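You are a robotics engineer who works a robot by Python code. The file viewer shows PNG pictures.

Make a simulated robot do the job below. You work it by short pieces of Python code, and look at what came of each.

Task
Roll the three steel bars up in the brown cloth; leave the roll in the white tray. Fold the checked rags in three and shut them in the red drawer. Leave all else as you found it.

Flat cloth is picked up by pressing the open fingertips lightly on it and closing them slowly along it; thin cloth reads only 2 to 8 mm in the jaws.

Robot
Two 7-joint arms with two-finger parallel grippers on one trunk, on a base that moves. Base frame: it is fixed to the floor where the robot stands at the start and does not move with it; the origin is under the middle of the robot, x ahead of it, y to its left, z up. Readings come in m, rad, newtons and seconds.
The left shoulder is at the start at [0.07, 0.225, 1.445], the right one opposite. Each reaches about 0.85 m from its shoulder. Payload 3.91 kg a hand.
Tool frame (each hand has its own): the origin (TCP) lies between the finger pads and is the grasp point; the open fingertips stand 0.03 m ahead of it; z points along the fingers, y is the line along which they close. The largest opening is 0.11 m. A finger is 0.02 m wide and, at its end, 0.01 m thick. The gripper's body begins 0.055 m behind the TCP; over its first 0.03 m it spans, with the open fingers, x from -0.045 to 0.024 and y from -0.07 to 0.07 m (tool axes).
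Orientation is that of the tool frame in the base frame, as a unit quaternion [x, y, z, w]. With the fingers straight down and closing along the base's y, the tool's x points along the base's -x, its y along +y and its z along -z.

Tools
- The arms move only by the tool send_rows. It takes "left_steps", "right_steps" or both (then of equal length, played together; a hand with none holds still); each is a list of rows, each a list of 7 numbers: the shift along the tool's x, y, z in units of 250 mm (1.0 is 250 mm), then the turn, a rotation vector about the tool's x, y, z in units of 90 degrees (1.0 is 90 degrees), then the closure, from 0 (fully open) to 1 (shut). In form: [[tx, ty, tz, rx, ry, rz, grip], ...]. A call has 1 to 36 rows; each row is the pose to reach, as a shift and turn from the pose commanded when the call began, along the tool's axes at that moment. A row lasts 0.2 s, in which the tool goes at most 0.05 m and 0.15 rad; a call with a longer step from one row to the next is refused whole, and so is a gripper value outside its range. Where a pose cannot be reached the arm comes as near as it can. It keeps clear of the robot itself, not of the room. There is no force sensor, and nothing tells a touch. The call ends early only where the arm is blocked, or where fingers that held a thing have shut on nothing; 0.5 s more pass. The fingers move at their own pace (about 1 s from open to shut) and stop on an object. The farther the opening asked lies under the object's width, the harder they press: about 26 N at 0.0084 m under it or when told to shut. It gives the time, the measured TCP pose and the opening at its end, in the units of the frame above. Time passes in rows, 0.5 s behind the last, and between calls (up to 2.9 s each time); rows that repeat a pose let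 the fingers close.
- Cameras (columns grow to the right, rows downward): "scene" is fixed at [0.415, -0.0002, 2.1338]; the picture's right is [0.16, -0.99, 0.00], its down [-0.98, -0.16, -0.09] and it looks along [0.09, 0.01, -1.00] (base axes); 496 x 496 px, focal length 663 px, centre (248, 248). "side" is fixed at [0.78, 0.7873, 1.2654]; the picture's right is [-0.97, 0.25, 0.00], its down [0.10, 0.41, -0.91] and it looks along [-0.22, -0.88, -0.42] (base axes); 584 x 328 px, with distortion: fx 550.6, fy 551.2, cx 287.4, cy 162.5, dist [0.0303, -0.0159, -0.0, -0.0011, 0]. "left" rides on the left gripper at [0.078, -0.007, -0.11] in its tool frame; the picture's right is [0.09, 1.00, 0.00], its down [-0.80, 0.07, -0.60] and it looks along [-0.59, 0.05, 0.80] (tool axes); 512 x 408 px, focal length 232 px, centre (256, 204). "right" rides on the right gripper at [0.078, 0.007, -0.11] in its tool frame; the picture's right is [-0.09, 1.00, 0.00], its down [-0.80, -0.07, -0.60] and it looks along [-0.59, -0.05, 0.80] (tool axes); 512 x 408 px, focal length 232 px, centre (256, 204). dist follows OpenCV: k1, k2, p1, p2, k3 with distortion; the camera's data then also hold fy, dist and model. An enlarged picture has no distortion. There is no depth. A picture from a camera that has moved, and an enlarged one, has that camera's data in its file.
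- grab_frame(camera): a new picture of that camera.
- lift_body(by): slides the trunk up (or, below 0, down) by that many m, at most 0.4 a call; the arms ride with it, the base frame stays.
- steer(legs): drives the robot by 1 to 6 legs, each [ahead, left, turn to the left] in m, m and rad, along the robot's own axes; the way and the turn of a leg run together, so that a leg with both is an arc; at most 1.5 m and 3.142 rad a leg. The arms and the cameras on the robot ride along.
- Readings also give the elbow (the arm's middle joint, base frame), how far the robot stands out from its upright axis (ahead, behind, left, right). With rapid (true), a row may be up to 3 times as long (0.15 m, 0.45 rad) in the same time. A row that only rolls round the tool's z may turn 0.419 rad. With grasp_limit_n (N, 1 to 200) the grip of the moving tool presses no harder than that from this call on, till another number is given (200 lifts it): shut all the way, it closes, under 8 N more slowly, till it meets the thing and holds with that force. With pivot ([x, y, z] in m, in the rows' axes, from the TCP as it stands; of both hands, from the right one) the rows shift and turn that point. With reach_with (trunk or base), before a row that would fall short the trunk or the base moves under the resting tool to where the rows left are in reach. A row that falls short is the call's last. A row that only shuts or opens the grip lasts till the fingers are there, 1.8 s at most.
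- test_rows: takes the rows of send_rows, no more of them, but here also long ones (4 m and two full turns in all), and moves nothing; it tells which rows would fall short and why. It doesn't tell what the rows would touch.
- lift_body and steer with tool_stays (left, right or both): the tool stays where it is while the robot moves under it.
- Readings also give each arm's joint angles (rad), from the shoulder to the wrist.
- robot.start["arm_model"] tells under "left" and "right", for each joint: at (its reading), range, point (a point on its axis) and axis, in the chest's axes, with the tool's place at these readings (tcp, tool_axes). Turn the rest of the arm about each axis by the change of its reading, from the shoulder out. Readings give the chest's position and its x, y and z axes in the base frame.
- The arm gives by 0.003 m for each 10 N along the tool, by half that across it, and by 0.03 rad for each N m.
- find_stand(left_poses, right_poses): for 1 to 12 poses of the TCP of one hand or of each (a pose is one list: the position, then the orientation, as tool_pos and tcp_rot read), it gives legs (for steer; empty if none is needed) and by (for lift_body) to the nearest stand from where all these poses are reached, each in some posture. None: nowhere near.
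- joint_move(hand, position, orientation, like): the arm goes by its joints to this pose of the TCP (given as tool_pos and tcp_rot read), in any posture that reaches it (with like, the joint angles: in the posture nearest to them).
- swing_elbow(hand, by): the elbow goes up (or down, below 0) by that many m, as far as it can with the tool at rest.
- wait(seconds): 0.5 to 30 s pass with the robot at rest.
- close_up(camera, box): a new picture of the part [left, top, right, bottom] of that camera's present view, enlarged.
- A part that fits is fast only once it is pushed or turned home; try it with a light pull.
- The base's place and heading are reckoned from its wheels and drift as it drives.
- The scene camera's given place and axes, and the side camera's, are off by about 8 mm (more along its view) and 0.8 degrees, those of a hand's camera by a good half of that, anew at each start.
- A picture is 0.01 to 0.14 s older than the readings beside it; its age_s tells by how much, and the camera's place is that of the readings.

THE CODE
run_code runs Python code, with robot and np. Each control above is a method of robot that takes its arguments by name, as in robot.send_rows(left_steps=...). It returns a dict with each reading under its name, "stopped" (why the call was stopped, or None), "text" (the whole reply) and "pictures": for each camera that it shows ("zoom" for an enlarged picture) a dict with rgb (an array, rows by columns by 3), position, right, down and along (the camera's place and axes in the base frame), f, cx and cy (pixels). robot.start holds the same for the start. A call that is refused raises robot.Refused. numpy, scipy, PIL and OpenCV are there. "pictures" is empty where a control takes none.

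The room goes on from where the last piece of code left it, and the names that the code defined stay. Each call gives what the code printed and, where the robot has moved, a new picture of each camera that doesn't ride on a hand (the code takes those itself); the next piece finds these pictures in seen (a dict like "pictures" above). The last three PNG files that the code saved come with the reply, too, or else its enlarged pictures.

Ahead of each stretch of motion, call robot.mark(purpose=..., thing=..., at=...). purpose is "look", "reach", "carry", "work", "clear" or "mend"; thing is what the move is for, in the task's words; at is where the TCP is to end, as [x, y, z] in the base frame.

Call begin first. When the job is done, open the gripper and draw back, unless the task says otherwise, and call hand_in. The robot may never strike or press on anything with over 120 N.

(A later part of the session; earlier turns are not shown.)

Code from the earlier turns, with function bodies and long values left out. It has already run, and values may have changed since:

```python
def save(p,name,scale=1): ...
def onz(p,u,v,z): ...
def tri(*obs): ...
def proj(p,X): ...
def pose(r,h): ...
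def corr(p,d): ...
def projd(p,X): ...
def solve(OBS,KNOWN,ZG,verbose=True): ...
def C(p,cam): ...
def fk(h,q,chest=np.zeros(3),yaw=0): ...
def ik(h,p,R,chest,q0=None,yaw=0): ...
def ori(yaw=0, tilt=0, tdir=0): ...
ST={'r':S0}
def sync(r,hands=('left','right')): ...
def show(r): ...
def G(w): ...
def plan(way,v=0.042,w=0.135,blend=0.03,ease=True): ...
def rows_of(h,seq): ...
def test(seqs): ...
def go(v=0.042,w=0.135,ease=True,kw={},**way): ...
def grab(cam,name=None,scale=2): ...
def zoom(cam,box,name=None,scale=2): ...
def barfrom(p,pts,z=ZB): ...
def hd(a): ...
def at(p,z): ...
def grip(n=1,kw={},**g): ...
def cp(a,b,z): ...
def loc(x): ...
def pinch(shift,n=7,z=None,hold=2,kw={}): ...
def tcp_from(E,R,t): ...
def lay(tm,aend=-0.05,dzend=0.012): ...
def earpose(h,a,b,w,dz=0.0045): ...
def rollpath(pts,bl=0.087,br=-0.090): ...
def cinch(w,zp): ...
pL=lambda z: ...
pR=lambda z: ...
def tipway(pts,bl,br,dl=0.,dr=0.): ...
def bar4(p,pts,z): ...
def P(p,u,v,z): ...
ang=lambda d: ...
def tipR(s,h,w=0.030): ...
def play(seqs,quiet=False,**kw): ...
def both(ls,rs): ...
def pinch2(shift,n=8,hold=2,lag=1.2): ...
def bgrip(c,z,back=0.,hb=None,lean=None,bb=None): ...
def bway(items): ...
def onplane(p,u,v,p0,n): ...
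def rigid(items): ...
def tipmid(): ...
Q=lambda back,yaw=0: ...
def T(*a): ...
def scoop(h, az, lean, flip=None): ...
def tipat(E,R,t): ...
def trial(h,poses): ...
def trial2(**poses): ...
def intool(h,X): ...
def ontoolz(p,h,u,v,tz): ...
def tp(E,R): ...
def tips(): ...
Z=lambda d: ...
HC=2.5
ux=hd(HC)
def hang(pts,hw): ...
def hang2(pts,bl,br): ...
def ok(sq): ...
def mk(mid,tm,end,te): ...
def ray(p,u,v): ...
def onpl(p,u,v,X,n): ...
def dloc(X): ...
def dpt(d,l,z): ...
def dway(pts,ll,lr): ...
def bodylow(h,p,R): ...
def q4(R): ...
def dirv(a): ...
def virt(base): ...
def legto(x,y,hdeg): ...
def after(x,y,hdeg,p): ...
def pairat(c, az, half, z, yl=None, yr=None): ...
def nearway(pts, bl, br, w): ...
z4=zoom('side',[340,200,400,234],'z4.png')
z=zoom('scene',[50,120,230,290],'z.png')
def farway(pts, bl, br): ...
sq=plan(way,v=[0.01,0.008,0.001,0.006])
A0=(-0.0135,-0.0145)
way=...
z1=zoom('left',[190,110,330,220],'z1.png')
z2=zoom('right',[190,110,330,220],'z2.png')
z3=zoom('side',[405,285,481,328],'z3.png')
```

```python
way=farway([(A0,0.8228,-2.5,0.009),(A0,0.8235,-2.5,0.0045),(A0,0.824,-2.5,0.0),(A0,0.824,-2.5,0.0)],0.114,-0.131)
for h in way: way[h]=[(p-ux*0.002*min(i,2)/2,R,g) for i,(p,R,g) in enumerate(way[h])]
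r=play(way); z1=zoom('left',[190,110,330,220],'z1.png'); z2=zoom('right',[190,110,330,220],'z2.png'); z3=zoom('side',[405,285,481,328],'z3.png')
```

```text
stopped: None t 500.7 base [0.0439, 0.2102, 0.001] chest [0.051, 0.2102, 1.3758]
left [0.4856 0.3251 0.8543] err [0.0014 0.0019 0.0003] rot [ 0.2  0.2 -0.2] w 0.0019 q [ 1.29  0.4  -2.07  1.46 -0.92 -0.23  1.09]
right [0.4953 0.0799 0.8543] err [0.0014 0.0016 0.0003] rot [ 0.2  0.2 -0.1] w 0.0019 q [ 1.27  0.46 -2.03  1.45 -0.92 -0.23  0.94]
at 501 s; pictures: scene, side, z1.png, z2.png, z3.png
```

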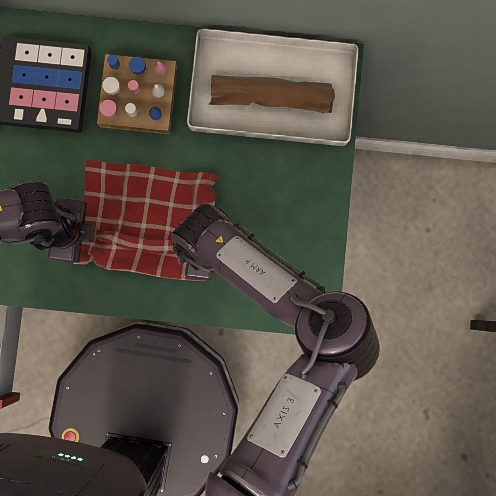

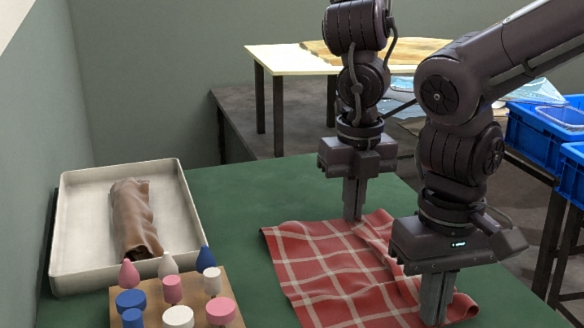

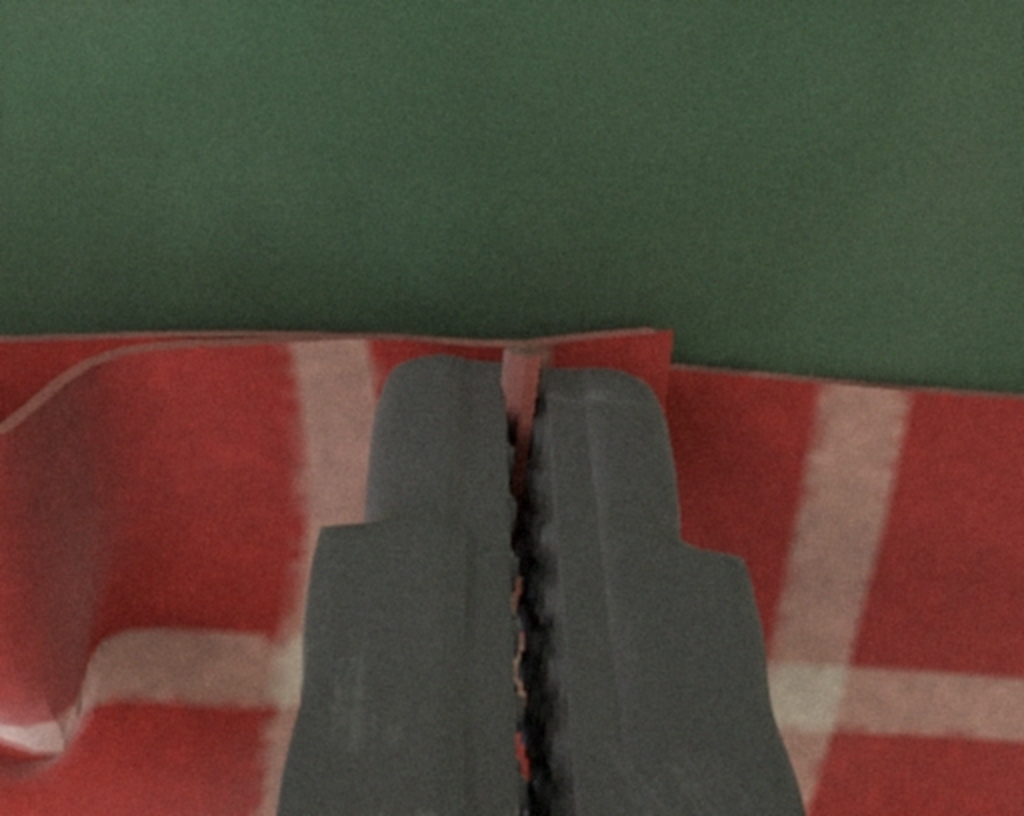

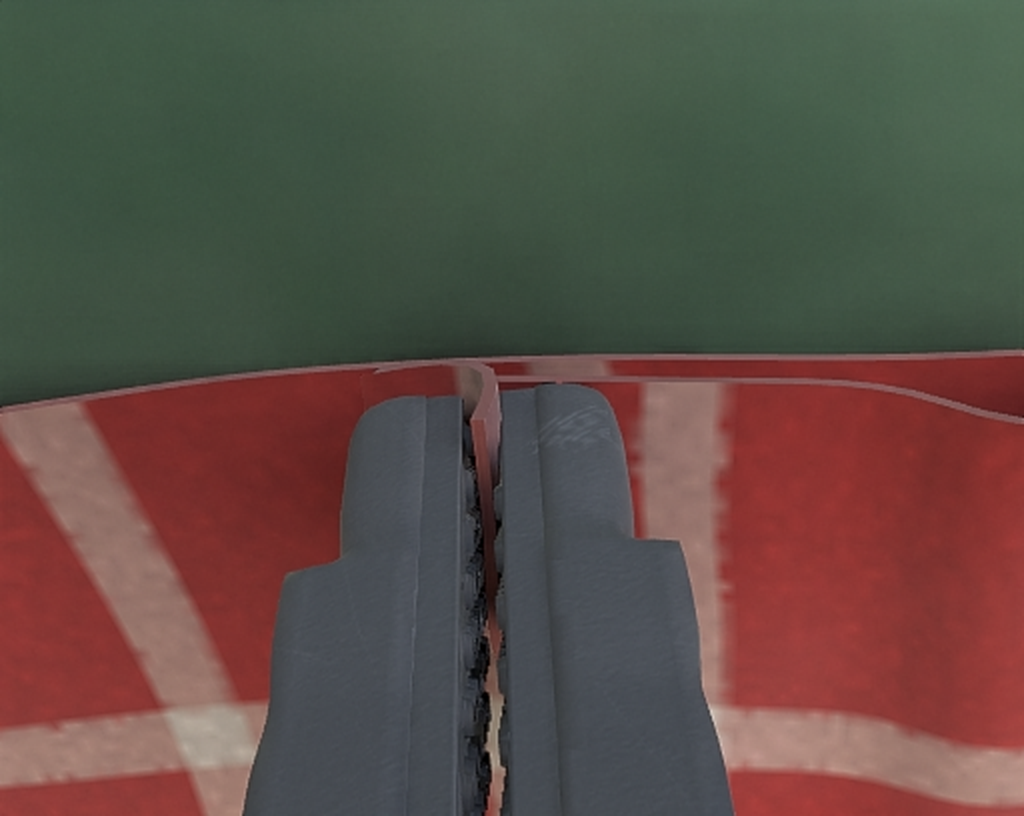

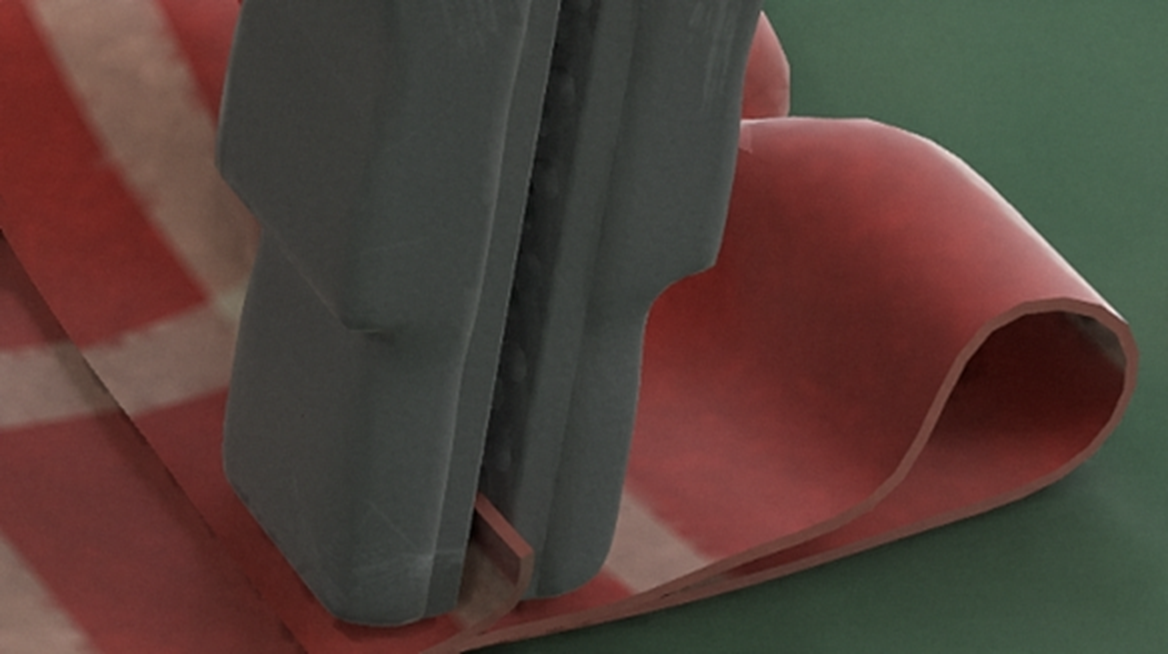

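```python
way=hang2([(-0.014,0.025,0,None),(-0.02,0.09,0,None),(-0.005,0.195,-3,None),(-0.075,0.135,-10,None),(-0.128,0.082,-12,None)],0.114,-0.130)
sq=plan(way,v=[0.012,0.025,0.032,0.028,0.025]); print(ok(sq))
if ok(sq).startswith('ok'):
    robot.mark(purpose='mend',thing='turned-back hem of the red checked rag',at=way['left'][-1][0].tolist())
    r=play(sq); z=zoom('scene',[40,110,230,300],'z.png'); z2=zoom('side',[220,150,520,328],'z2.png')
```

```text
ok 17
stopped: None t 504.5 base [0.0438, 0.2102, 0.001] chest [0.0497, 0.21, 1.3764]
left [0.3673 0.3199 0.9322] err [ 0.0004  0.0019 -0.0001] rot [ 0.2 -0.  -0.2] w 0.0019 q [ 1.37  0.54 -2.09  2.09 -1.08 -0.66  1.51]
right [0.3782 0.0756 0.9329] err [0.0006 0.0013 0.0006] rot [ 0.1 -0.  -0.2] w 0.0019 q [ 1.36  0.7  -2.08  2.11 -1.   -0.66  1.27]
at 505 s; pictures: scene, side, z.png, z2.png
```

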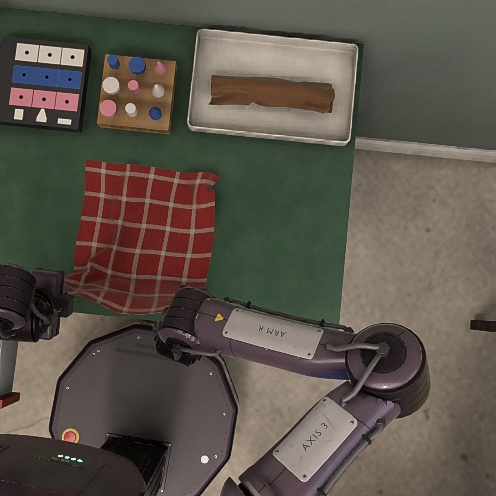

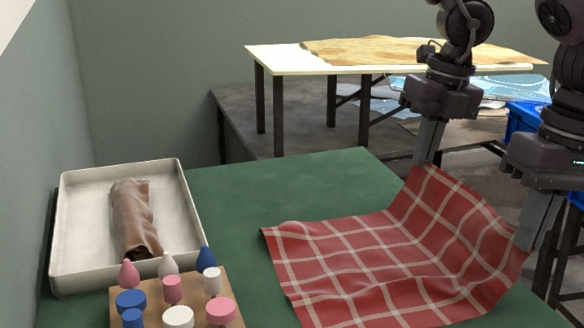

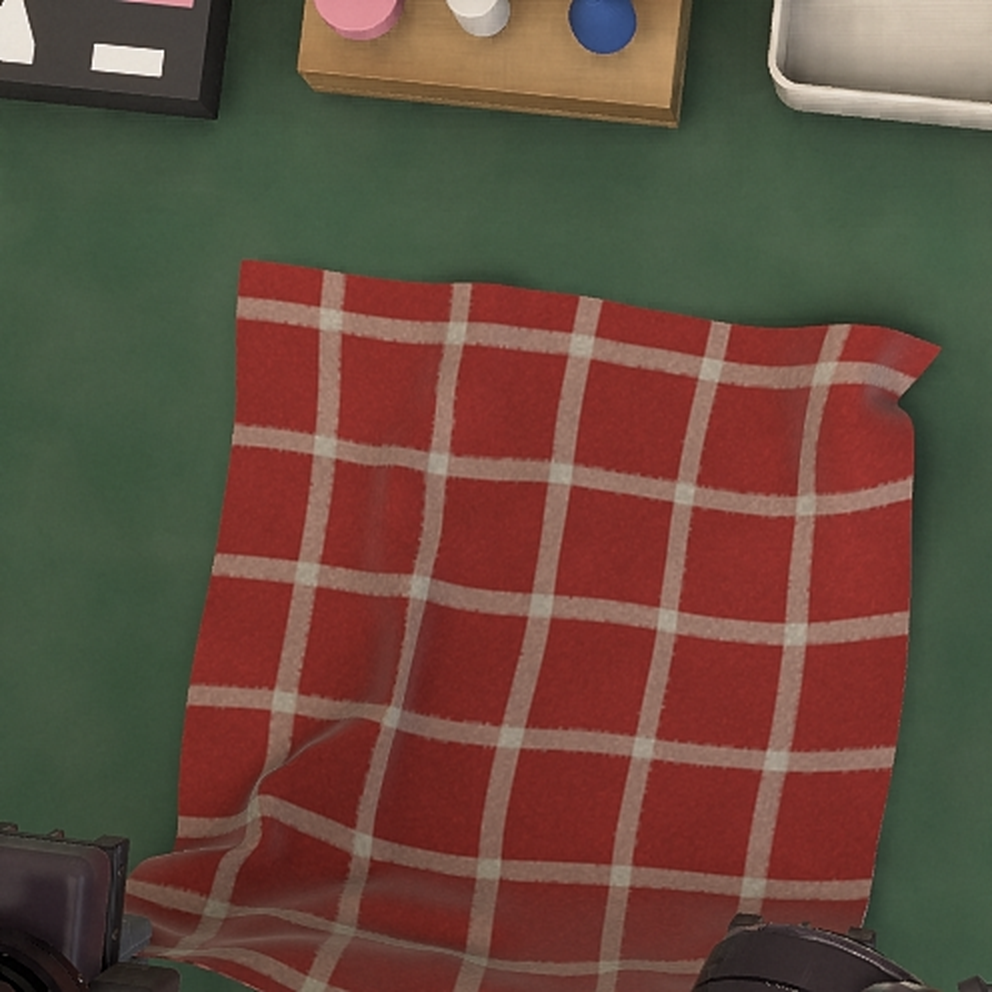

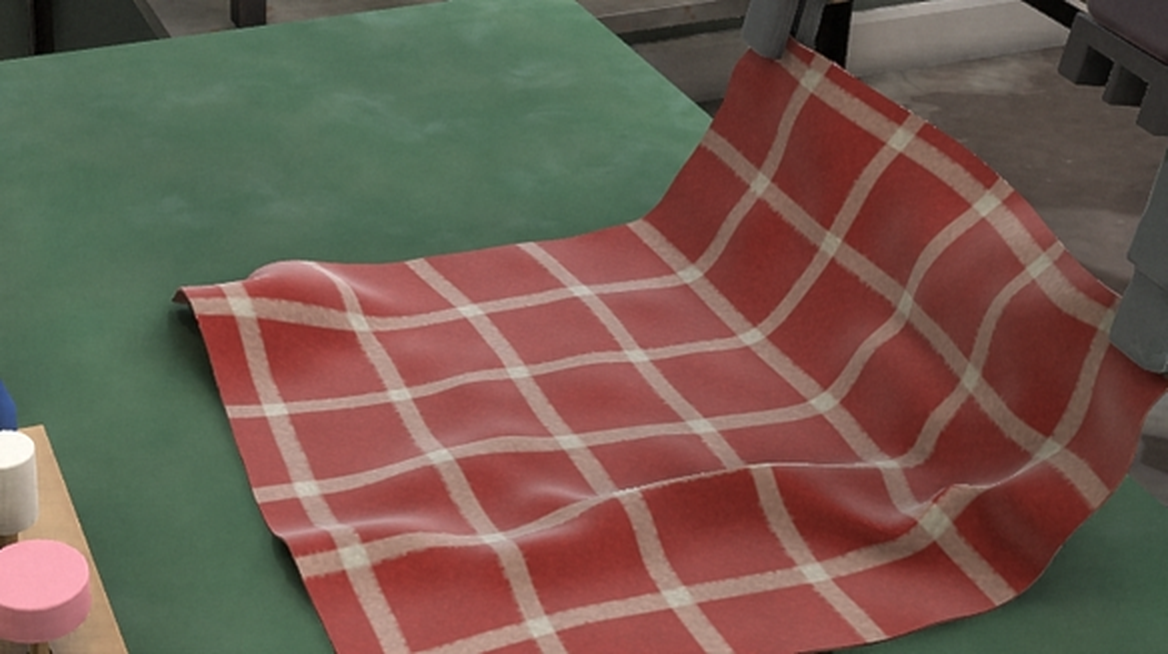

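```python
way=hang2([((-0.105,-0.10),0.090,-5,None),((-0.072,-0.066),0.092,2,None),((-0.033,-0.026),0.075,10,None),((-0.005,0.002),0.045,17,None),((0.006,0.013),0.016,20,None)],0.114,-0.130)
sq=plan(way,v=[0.018,0.022,0.022,0.02,0.016]); print(ok(sq))
if ok(sq).startswith('ok'):
    robot.mark(purpose='work',thing='fold the red checked rag in three',at=way['left'][-1][0].tolist())
    r=play(sq); z=zoom('scene',[50,120,230,290],'z.png'); z1=zoom('left',[110,80,350,260],'z1.png'); z2=zoom('right',[160,80,400,260],'z2.png')
```

```text
ok 12
stopped: None t 508.2 base [0.0438, 0.2102, 0.001] chest [0.0519, 0.2102, 1.3751]
left [0.5191 0.3263 0.8647] err [ 0.0018  0.0017 -0.0005] rot [-0.2  0.1 -0.1] w 0.0019 q [ 1.28  0.12 -2.1   0.84 -1.19  0.39  0.82]
right [0.5356 0.0828 0.8652] err [0.0007 0.0017 0.    ] rot [-0.2 -0.4 -0.2] w 0.0019 q [ 1.26  0.09 -2.1   0.72 -1.24  0.39  0.66]
at 508 s; pictures: scene, side, z.png, z1.png, z2.png
```

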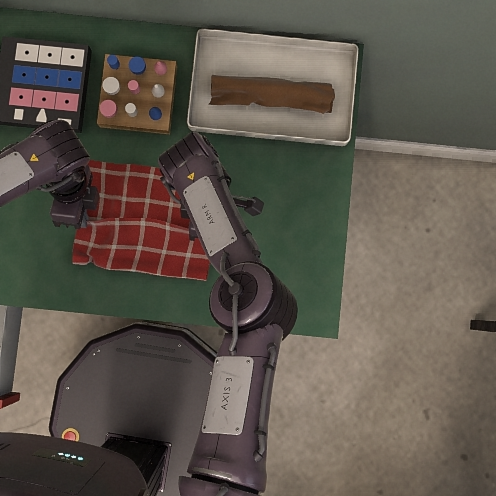

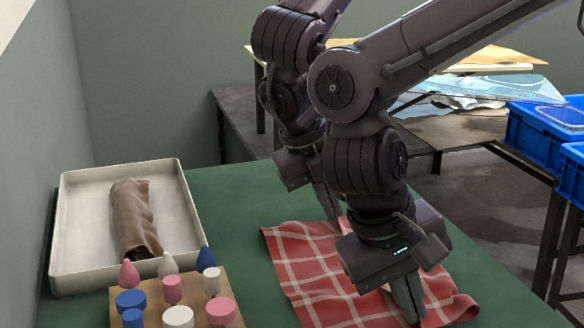

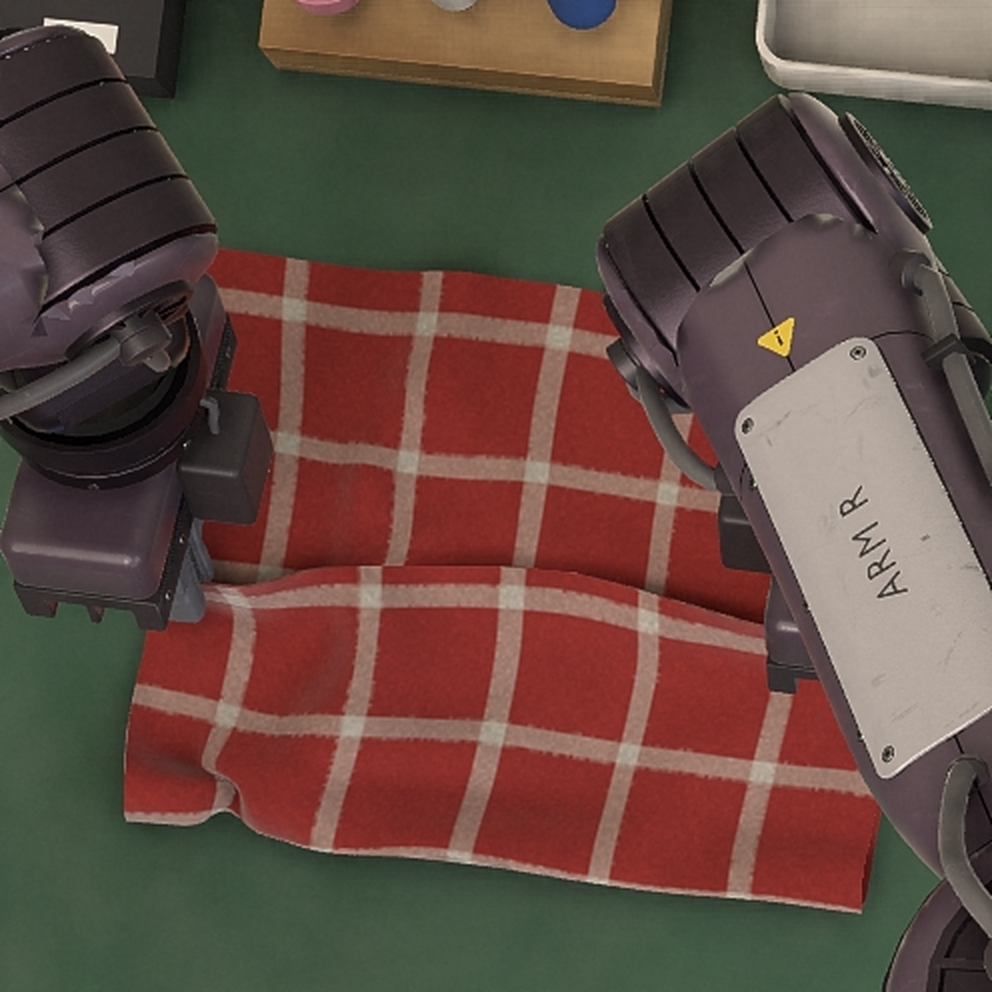

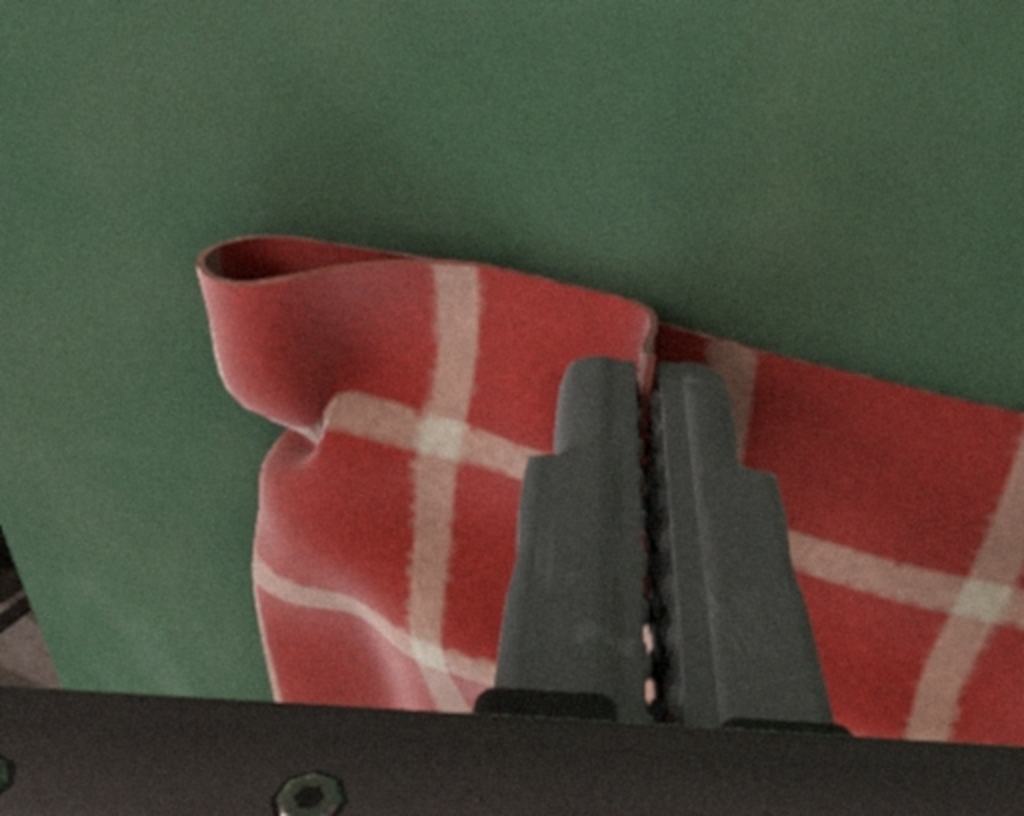

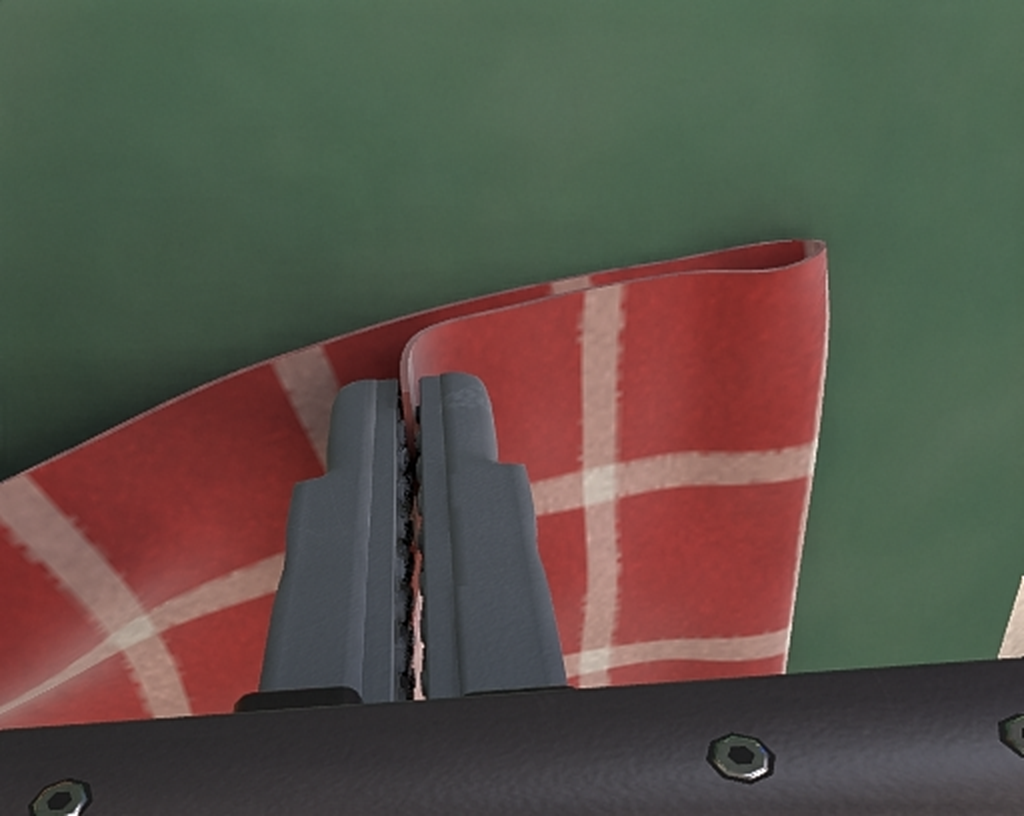

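```python
g=G(0.026)
w1=hang2([((0.010,0.017),0.019,20,g),((0.045,0.05),0.026,15,g)],0.114,-0.130)
w2=hang2([((0.122,0.120),0.036,0,g)],0.114,-0.130)
way={h:w1[h]+w2[h] for h in w1}
sq=plan(way,v=[0.002,0.02,0.035]); print(ok(sq))
if ok(sq).startswith('ok'):
    robot.mark(purpose='reach',thing='far corners of the red checked rag',at=way['left'][-1][0].tolist())
    r=play(sq)
    z=zoom('scene',[50,120,230,290],'z.png'); z1=zoom('left',[190,110,330,220],'z1.png'); z2=zoom('right',[180,100,340,230],'z2.png')
```

```text
ok 8
stopped: None t 510.4 base [0.0438, 0.2102, 0.001] chest [0.0524, 0.2105, 1.3751]
left [0.6246 0.3309 0.8874] err [0.0017 0.0017 0.0004] rot [-0.1  0.1 -0.2] w 0.0258 q [ 1.34  0.13 -2.08  0.8  -1.02  0.18  0.82]
right [0.6323 0.0869 0.8879] err [0.0007 0.0015 0.0009] rot [-0.   0.2  0.1] w 0.0255 q [ 1.32  0.13 -2.04  0.75 -1.04  0.18  0.69]
at 510 s; pictures: scene, side, z.png, z1.png, z2.png
```

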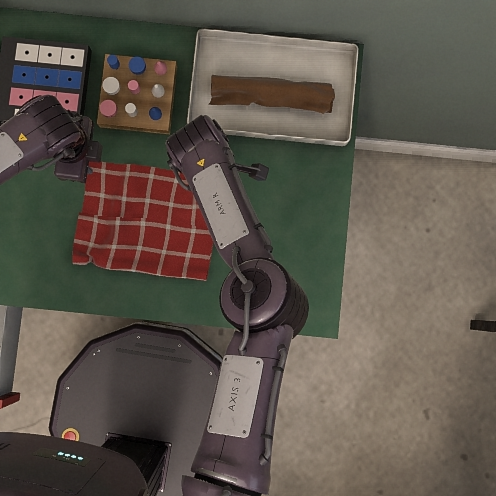

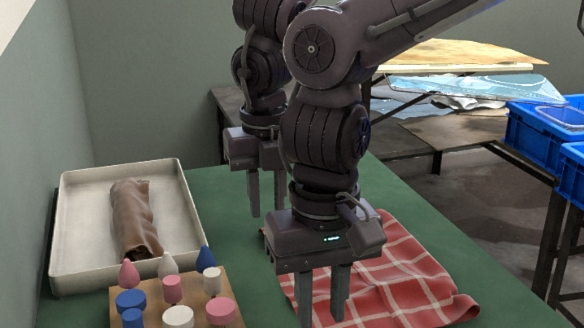

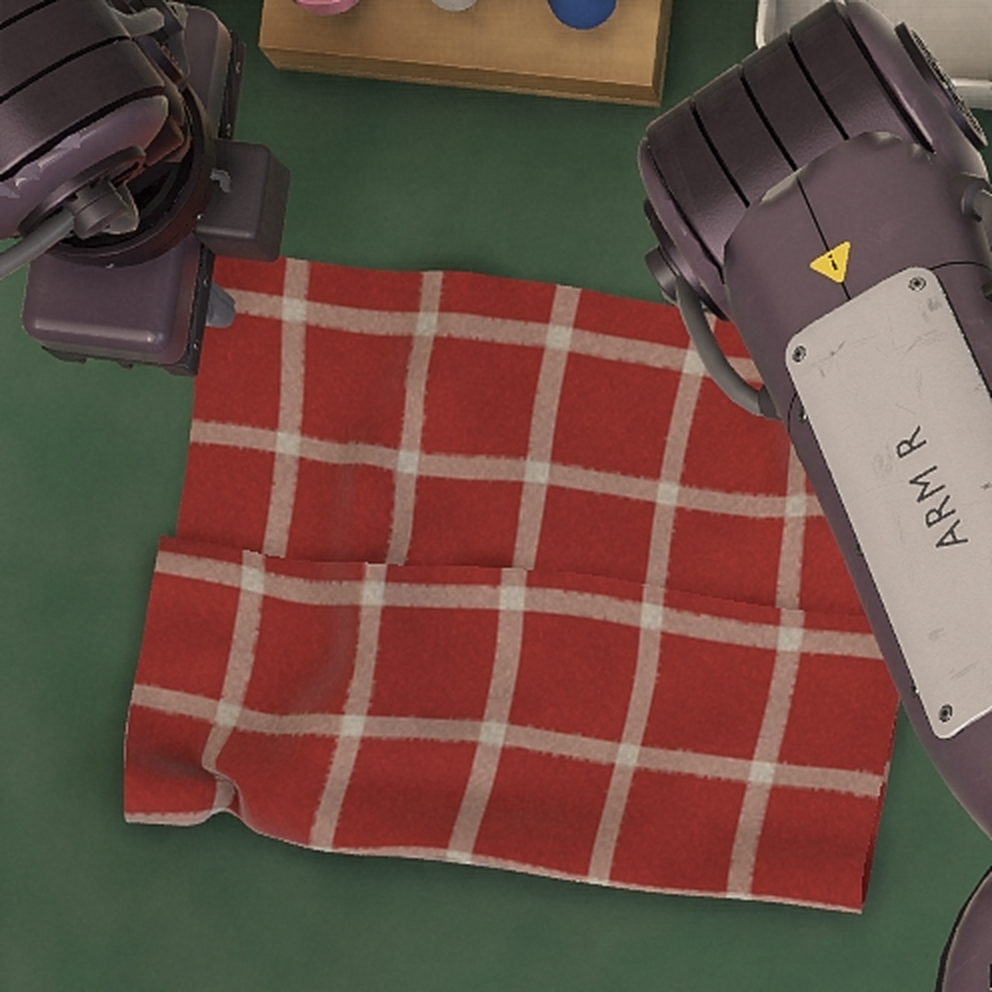

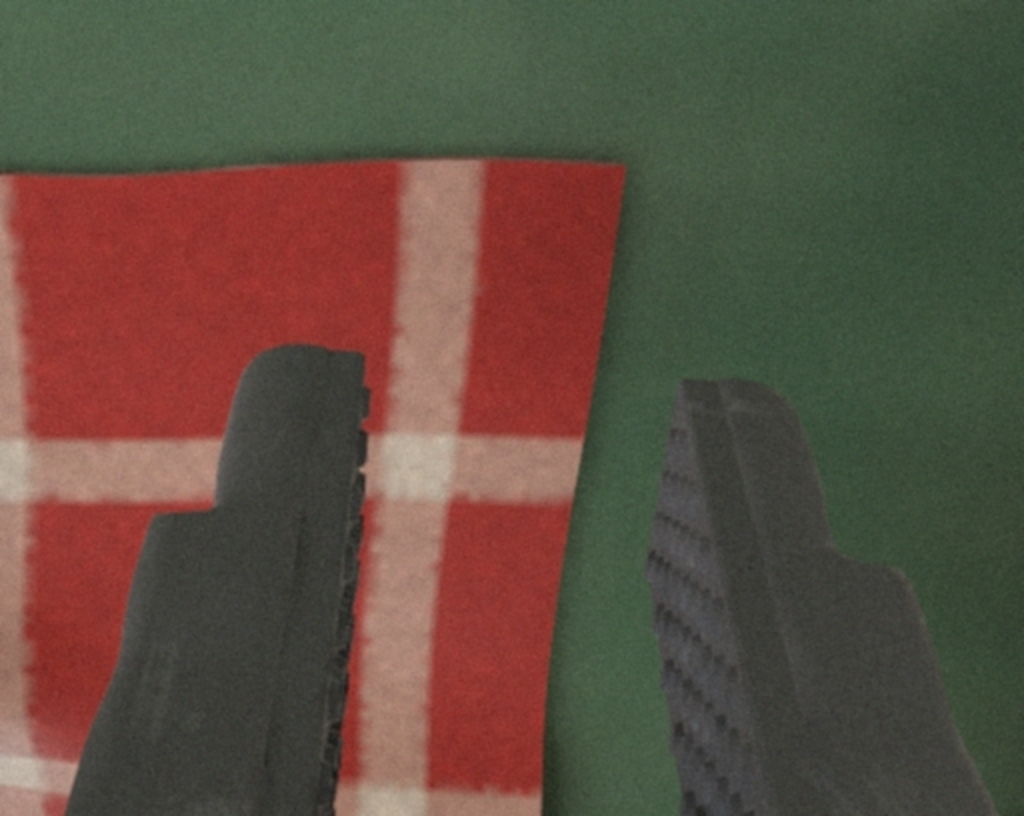

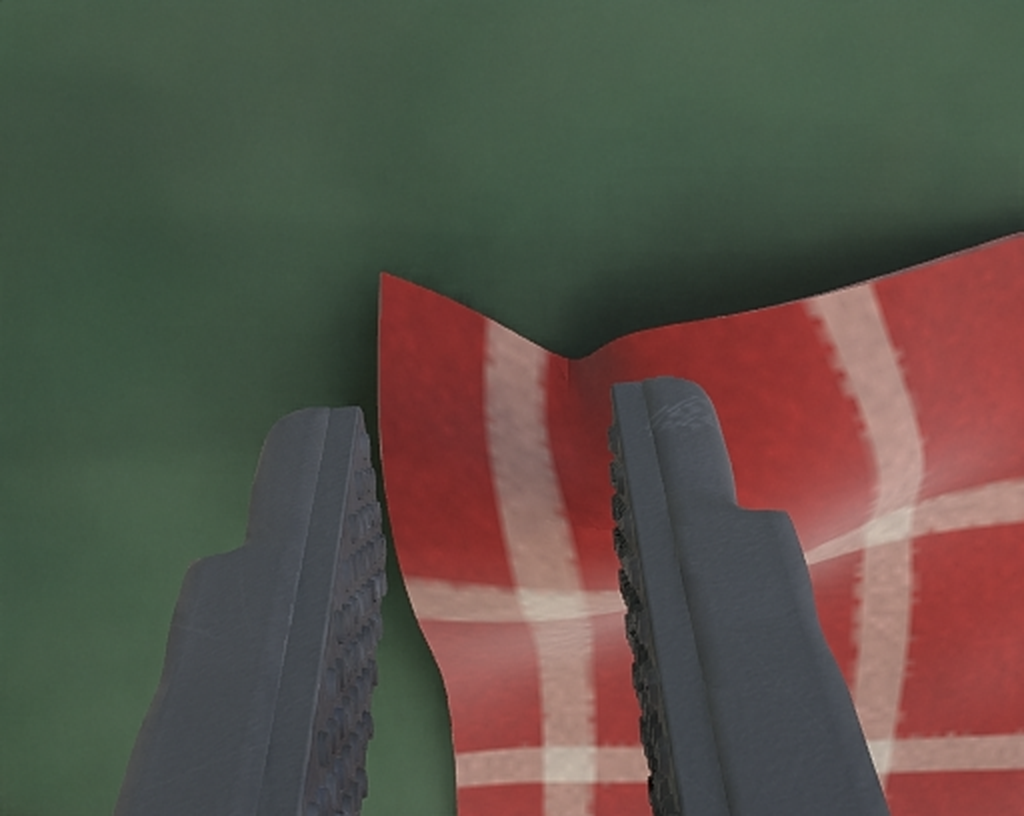

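```python
z3=zoom('side',[235,195,315,245],'z3.png')
for u,v in ((627,165),(595,360),(575,480)): print('L',loc(P(z1,u,v,0.8215)).round(4))
for zz in (0.822,0.828,0.834): print('R',zz,[loc(P(z2,u,v,zz)).round(4) for u,v in ((382,272),(378,420),(405,590),(570,360))])
for u,v in ((161,537),(380,563),(520,569),(790,609),(126,820),(330,850),(600,882),(861,911)): print(loc(P(z,u,v,0.825)).round(4))
print({h:loc(pose(ST['r'],h)[0]) for h in ('left','right')})
```

```text
L [0.1342 0.1301 0.8215]
L [0.1336 0.1086 0.8215]
L [0.1332 0.0937 0.8215]
R 0.822 [array([ 0.1332, -0.1383,  0.822 ]), array([ 0.1365, -0.1178,  0.822 ]), array([ 0.1363, -0.0901,  0.822 ]), array([ 0.1102, -0.1241,  0.822 ])]
R 0.828 [array([ 0.1325, -0.1407,  0.828 ]), array([ 0.1357, -0.1208,  0.828 ]), array([ 0.1356, -0.0941,  0.828 ]), array([ 0.1104, -0.1269,  0.828 ])]
R 0.834 [array([ 0.1319, -0.1431,  0.834 ]), array([ 0.135 , -0.1239,  0.834 ]), array([ 0.1348, -0.0981,  0.834 ]), array([ 0.1105, -0.1298,  0.834 ])]
[0.029  0.1255 0.825 ]
[0.0291 0.047  0.825 ]
[ 0.033  -0.0027  0.825 ]
[ 0.0303 -0.0998  0.825 ]
[-0.0724  0.1238  0.825 ]
[-0.0743  0.0509  0.825 ]
[-0.0741 -0.0453  0.825 ]
[-0.0733 -0.1382  0.825 ]
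{'left': array([0.1238, 0.1156, 0.8874]), 'right': array([ 0.1208, -0.1285,  0.8879])}
at 510 s; pictures: z3.png
```

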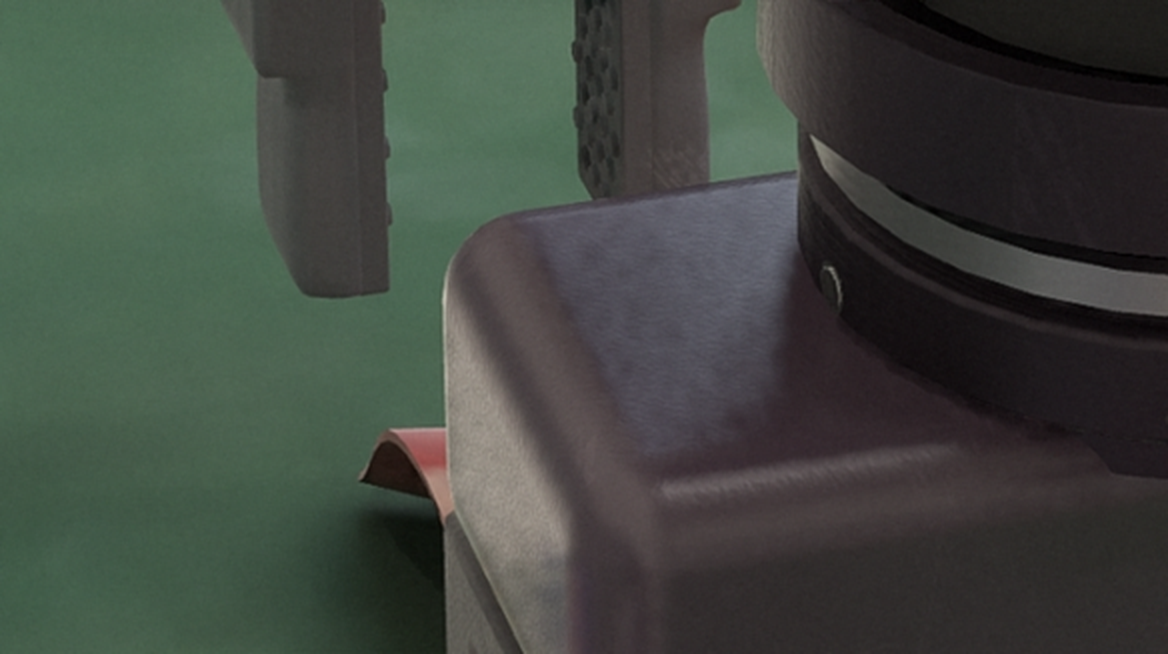

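```python
X,res=T((z3,361,480),(z2,382,272)); print(loc(X),res)
for v in (380,420,470,520): X,res=T((z3,392,430),(z2,378+max(0,v-440)*0.15,v)); print(v,loc(X),res)
```

```text
[ 0.1338 -0.1382  0.8212] [0.0006, 0.0006]
380 [ 0.1336 -0.1288  0.8332] [0.0007, 0.0007]
420 [ 0.1343 -0.1247  0.8357] [0.0005, 0.0005]
470 [ 0.1349 -0.1195  0.8388] [0.0002, 0.0002]
520 [ 0.1353 -0.1143  0.842 ] [0.001, 0.001]
at 510 s; pictures: none, as the robot has not moved
```

```python
def nway(pts,bl,br):
    # pts give the near finger's inner tip edge; lean may be a pair
    way={'left':[],'right':[]}
    for a,zz,ti,w in pts:
        pr_=lambda x:(x if hasattr(x,'__len__') else (x,x))
        for h,s,aa,b,z_,t_ in zip(('left','right'),(1,-1),pr_(a),(bl,br),pr_(zz),pr_(ti)):
            R=ori(-90*s+HC,t_,HC); way[h].append((tcp_from(cp(aa,b,z_),R,[0,-s*w/2,0.03]),R,G(w)))
    return way
A0=(0.1150,0.1160); TI=(2.0,0.5)
way=nway([(A0,zz,TI,0.026) for zz in (0.848,0.837,0.828,0.8225,0.8202)]+[(A0,0.8202,TI,w) for w in (0.0225,0.019,0.0155,0.012)],0.115,-0.129)
robot.mark(purpose='reach',thing='far corners of the red checked rag',at=way['left'][-1][0].tolist())
r=play(way); z1=zoom('left',[190,110,330,220],'z1.png'); z2=zoom('right',[190,110,330,220],'z2.png')
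```

```text
stopped: None t 512.5 base [0.0439, 0.2102, 0.001] chest [0.0522, 0.2103, 1.3754]
left [0.6275 0.3311 0.8514] err [0.0046 0.0009 0.0014] rot [ 0.2 -0.4  0.3] w 0.0121 q [ 1.24 -0.02 -2.18  0.51 -0.98  0.33  0.77]
right [0.6369 0.0886 0.8513] err [0.0031 0.0021 0.0012] rot [0.1 0.1 0.3] w 0.0126 q [ 1.22 -0.02 -2.15  0.46 -0.98  0.32  0.64]
at 513 s; pictures: scene, side, z1.png, z2.png
```

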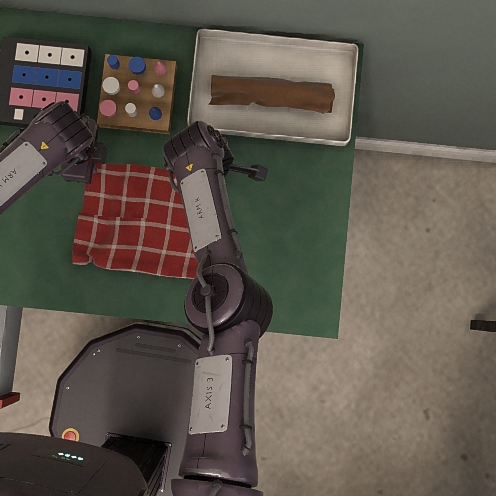

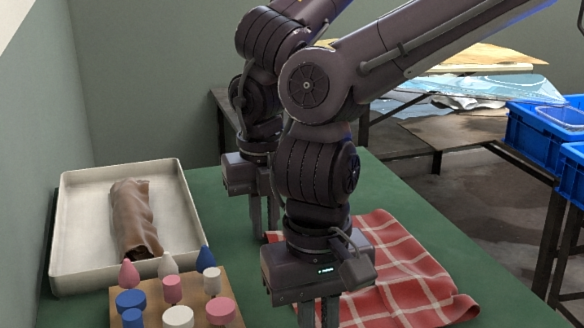

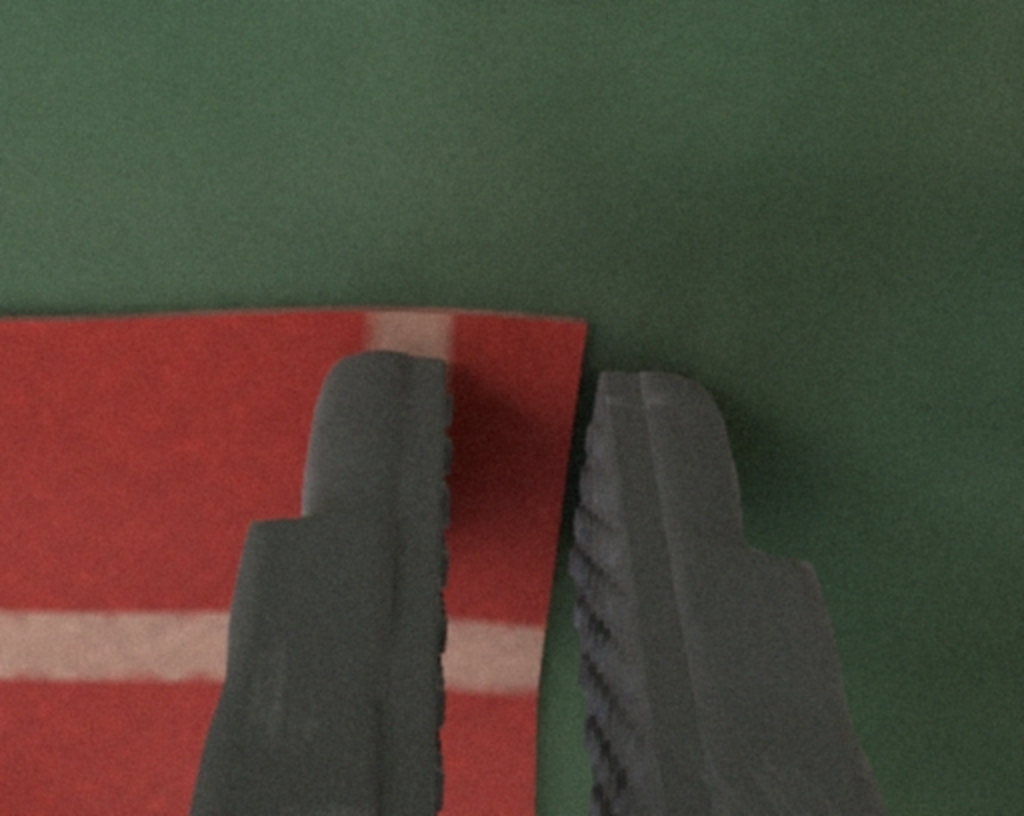

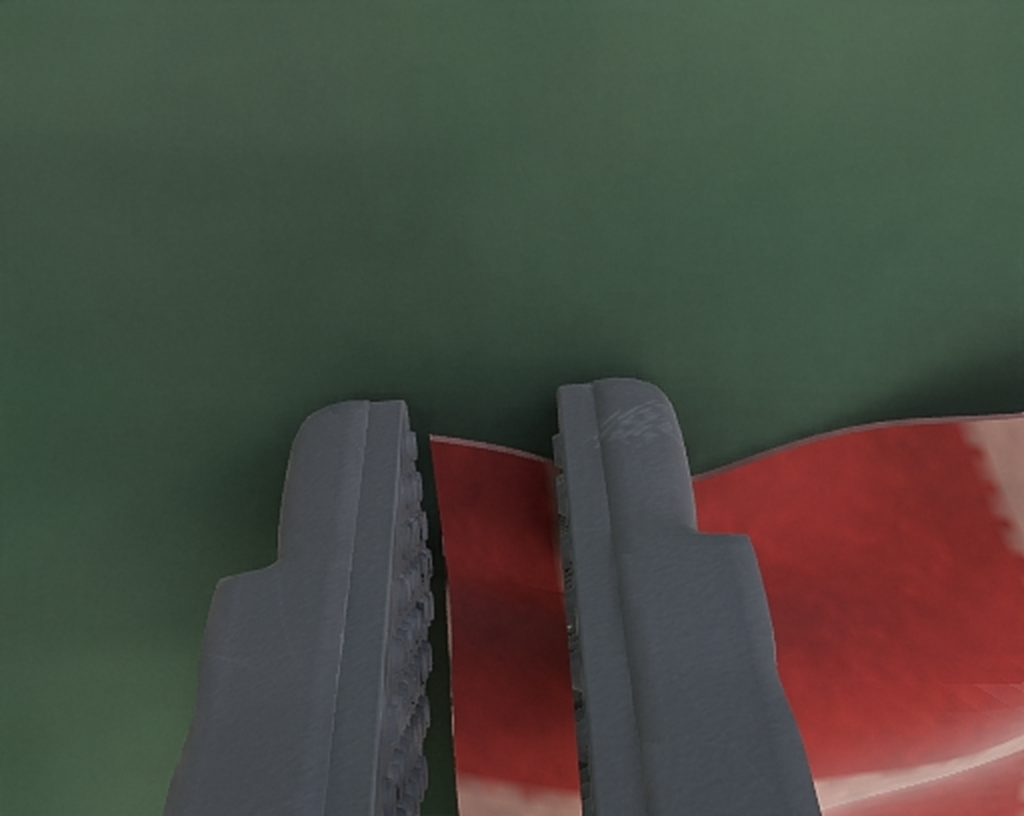

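```python
way=nway([((0.117,0.117),0.826,(1.5,0.5),0.012),((0.115,0.115),0.834,(0.5,0),0.019),((0.111,0.110),0.840,0,0.026),((0.111,0.110),0.840,0,0.026)],0.115,-0.124)
robot.mark(purpose='mend',thing='far corners of the red checked rag',at=way['left'][-1][0].tolist())
r=play(way); z1=zoom('left',[190,110,330,220],'z1.png'); z2=zoom('right',[190,110,330,220],'z2.png'); z3=zoom('side',[235,205,315,255],'z3.png')
```

```text
stopped: None t 513.6 base [0.0438, 0.2102, 0.001] chest [0.0523, 0.2103, 1.3754]
left [0.6264 0.3315 0.87  ] err [0.0015 0.0012 0.    ] rot [ 0.  -0.2  0.1] w 0.0262 q [ 1.3   0.09 -2.11  0.72 -0.98  0.21  0.81]
right [0.635  0.0936 0.8706] err [0.0007 0.0021 0.0006] rot [-0.2  0.1 -0.2] w 0.0258 q [ 1.28  0.05 -2.09  0.62 -1.01  0.22  0.68]
at 514 s; pictures: scene, side, z1.png, z2.png, z3.png
```

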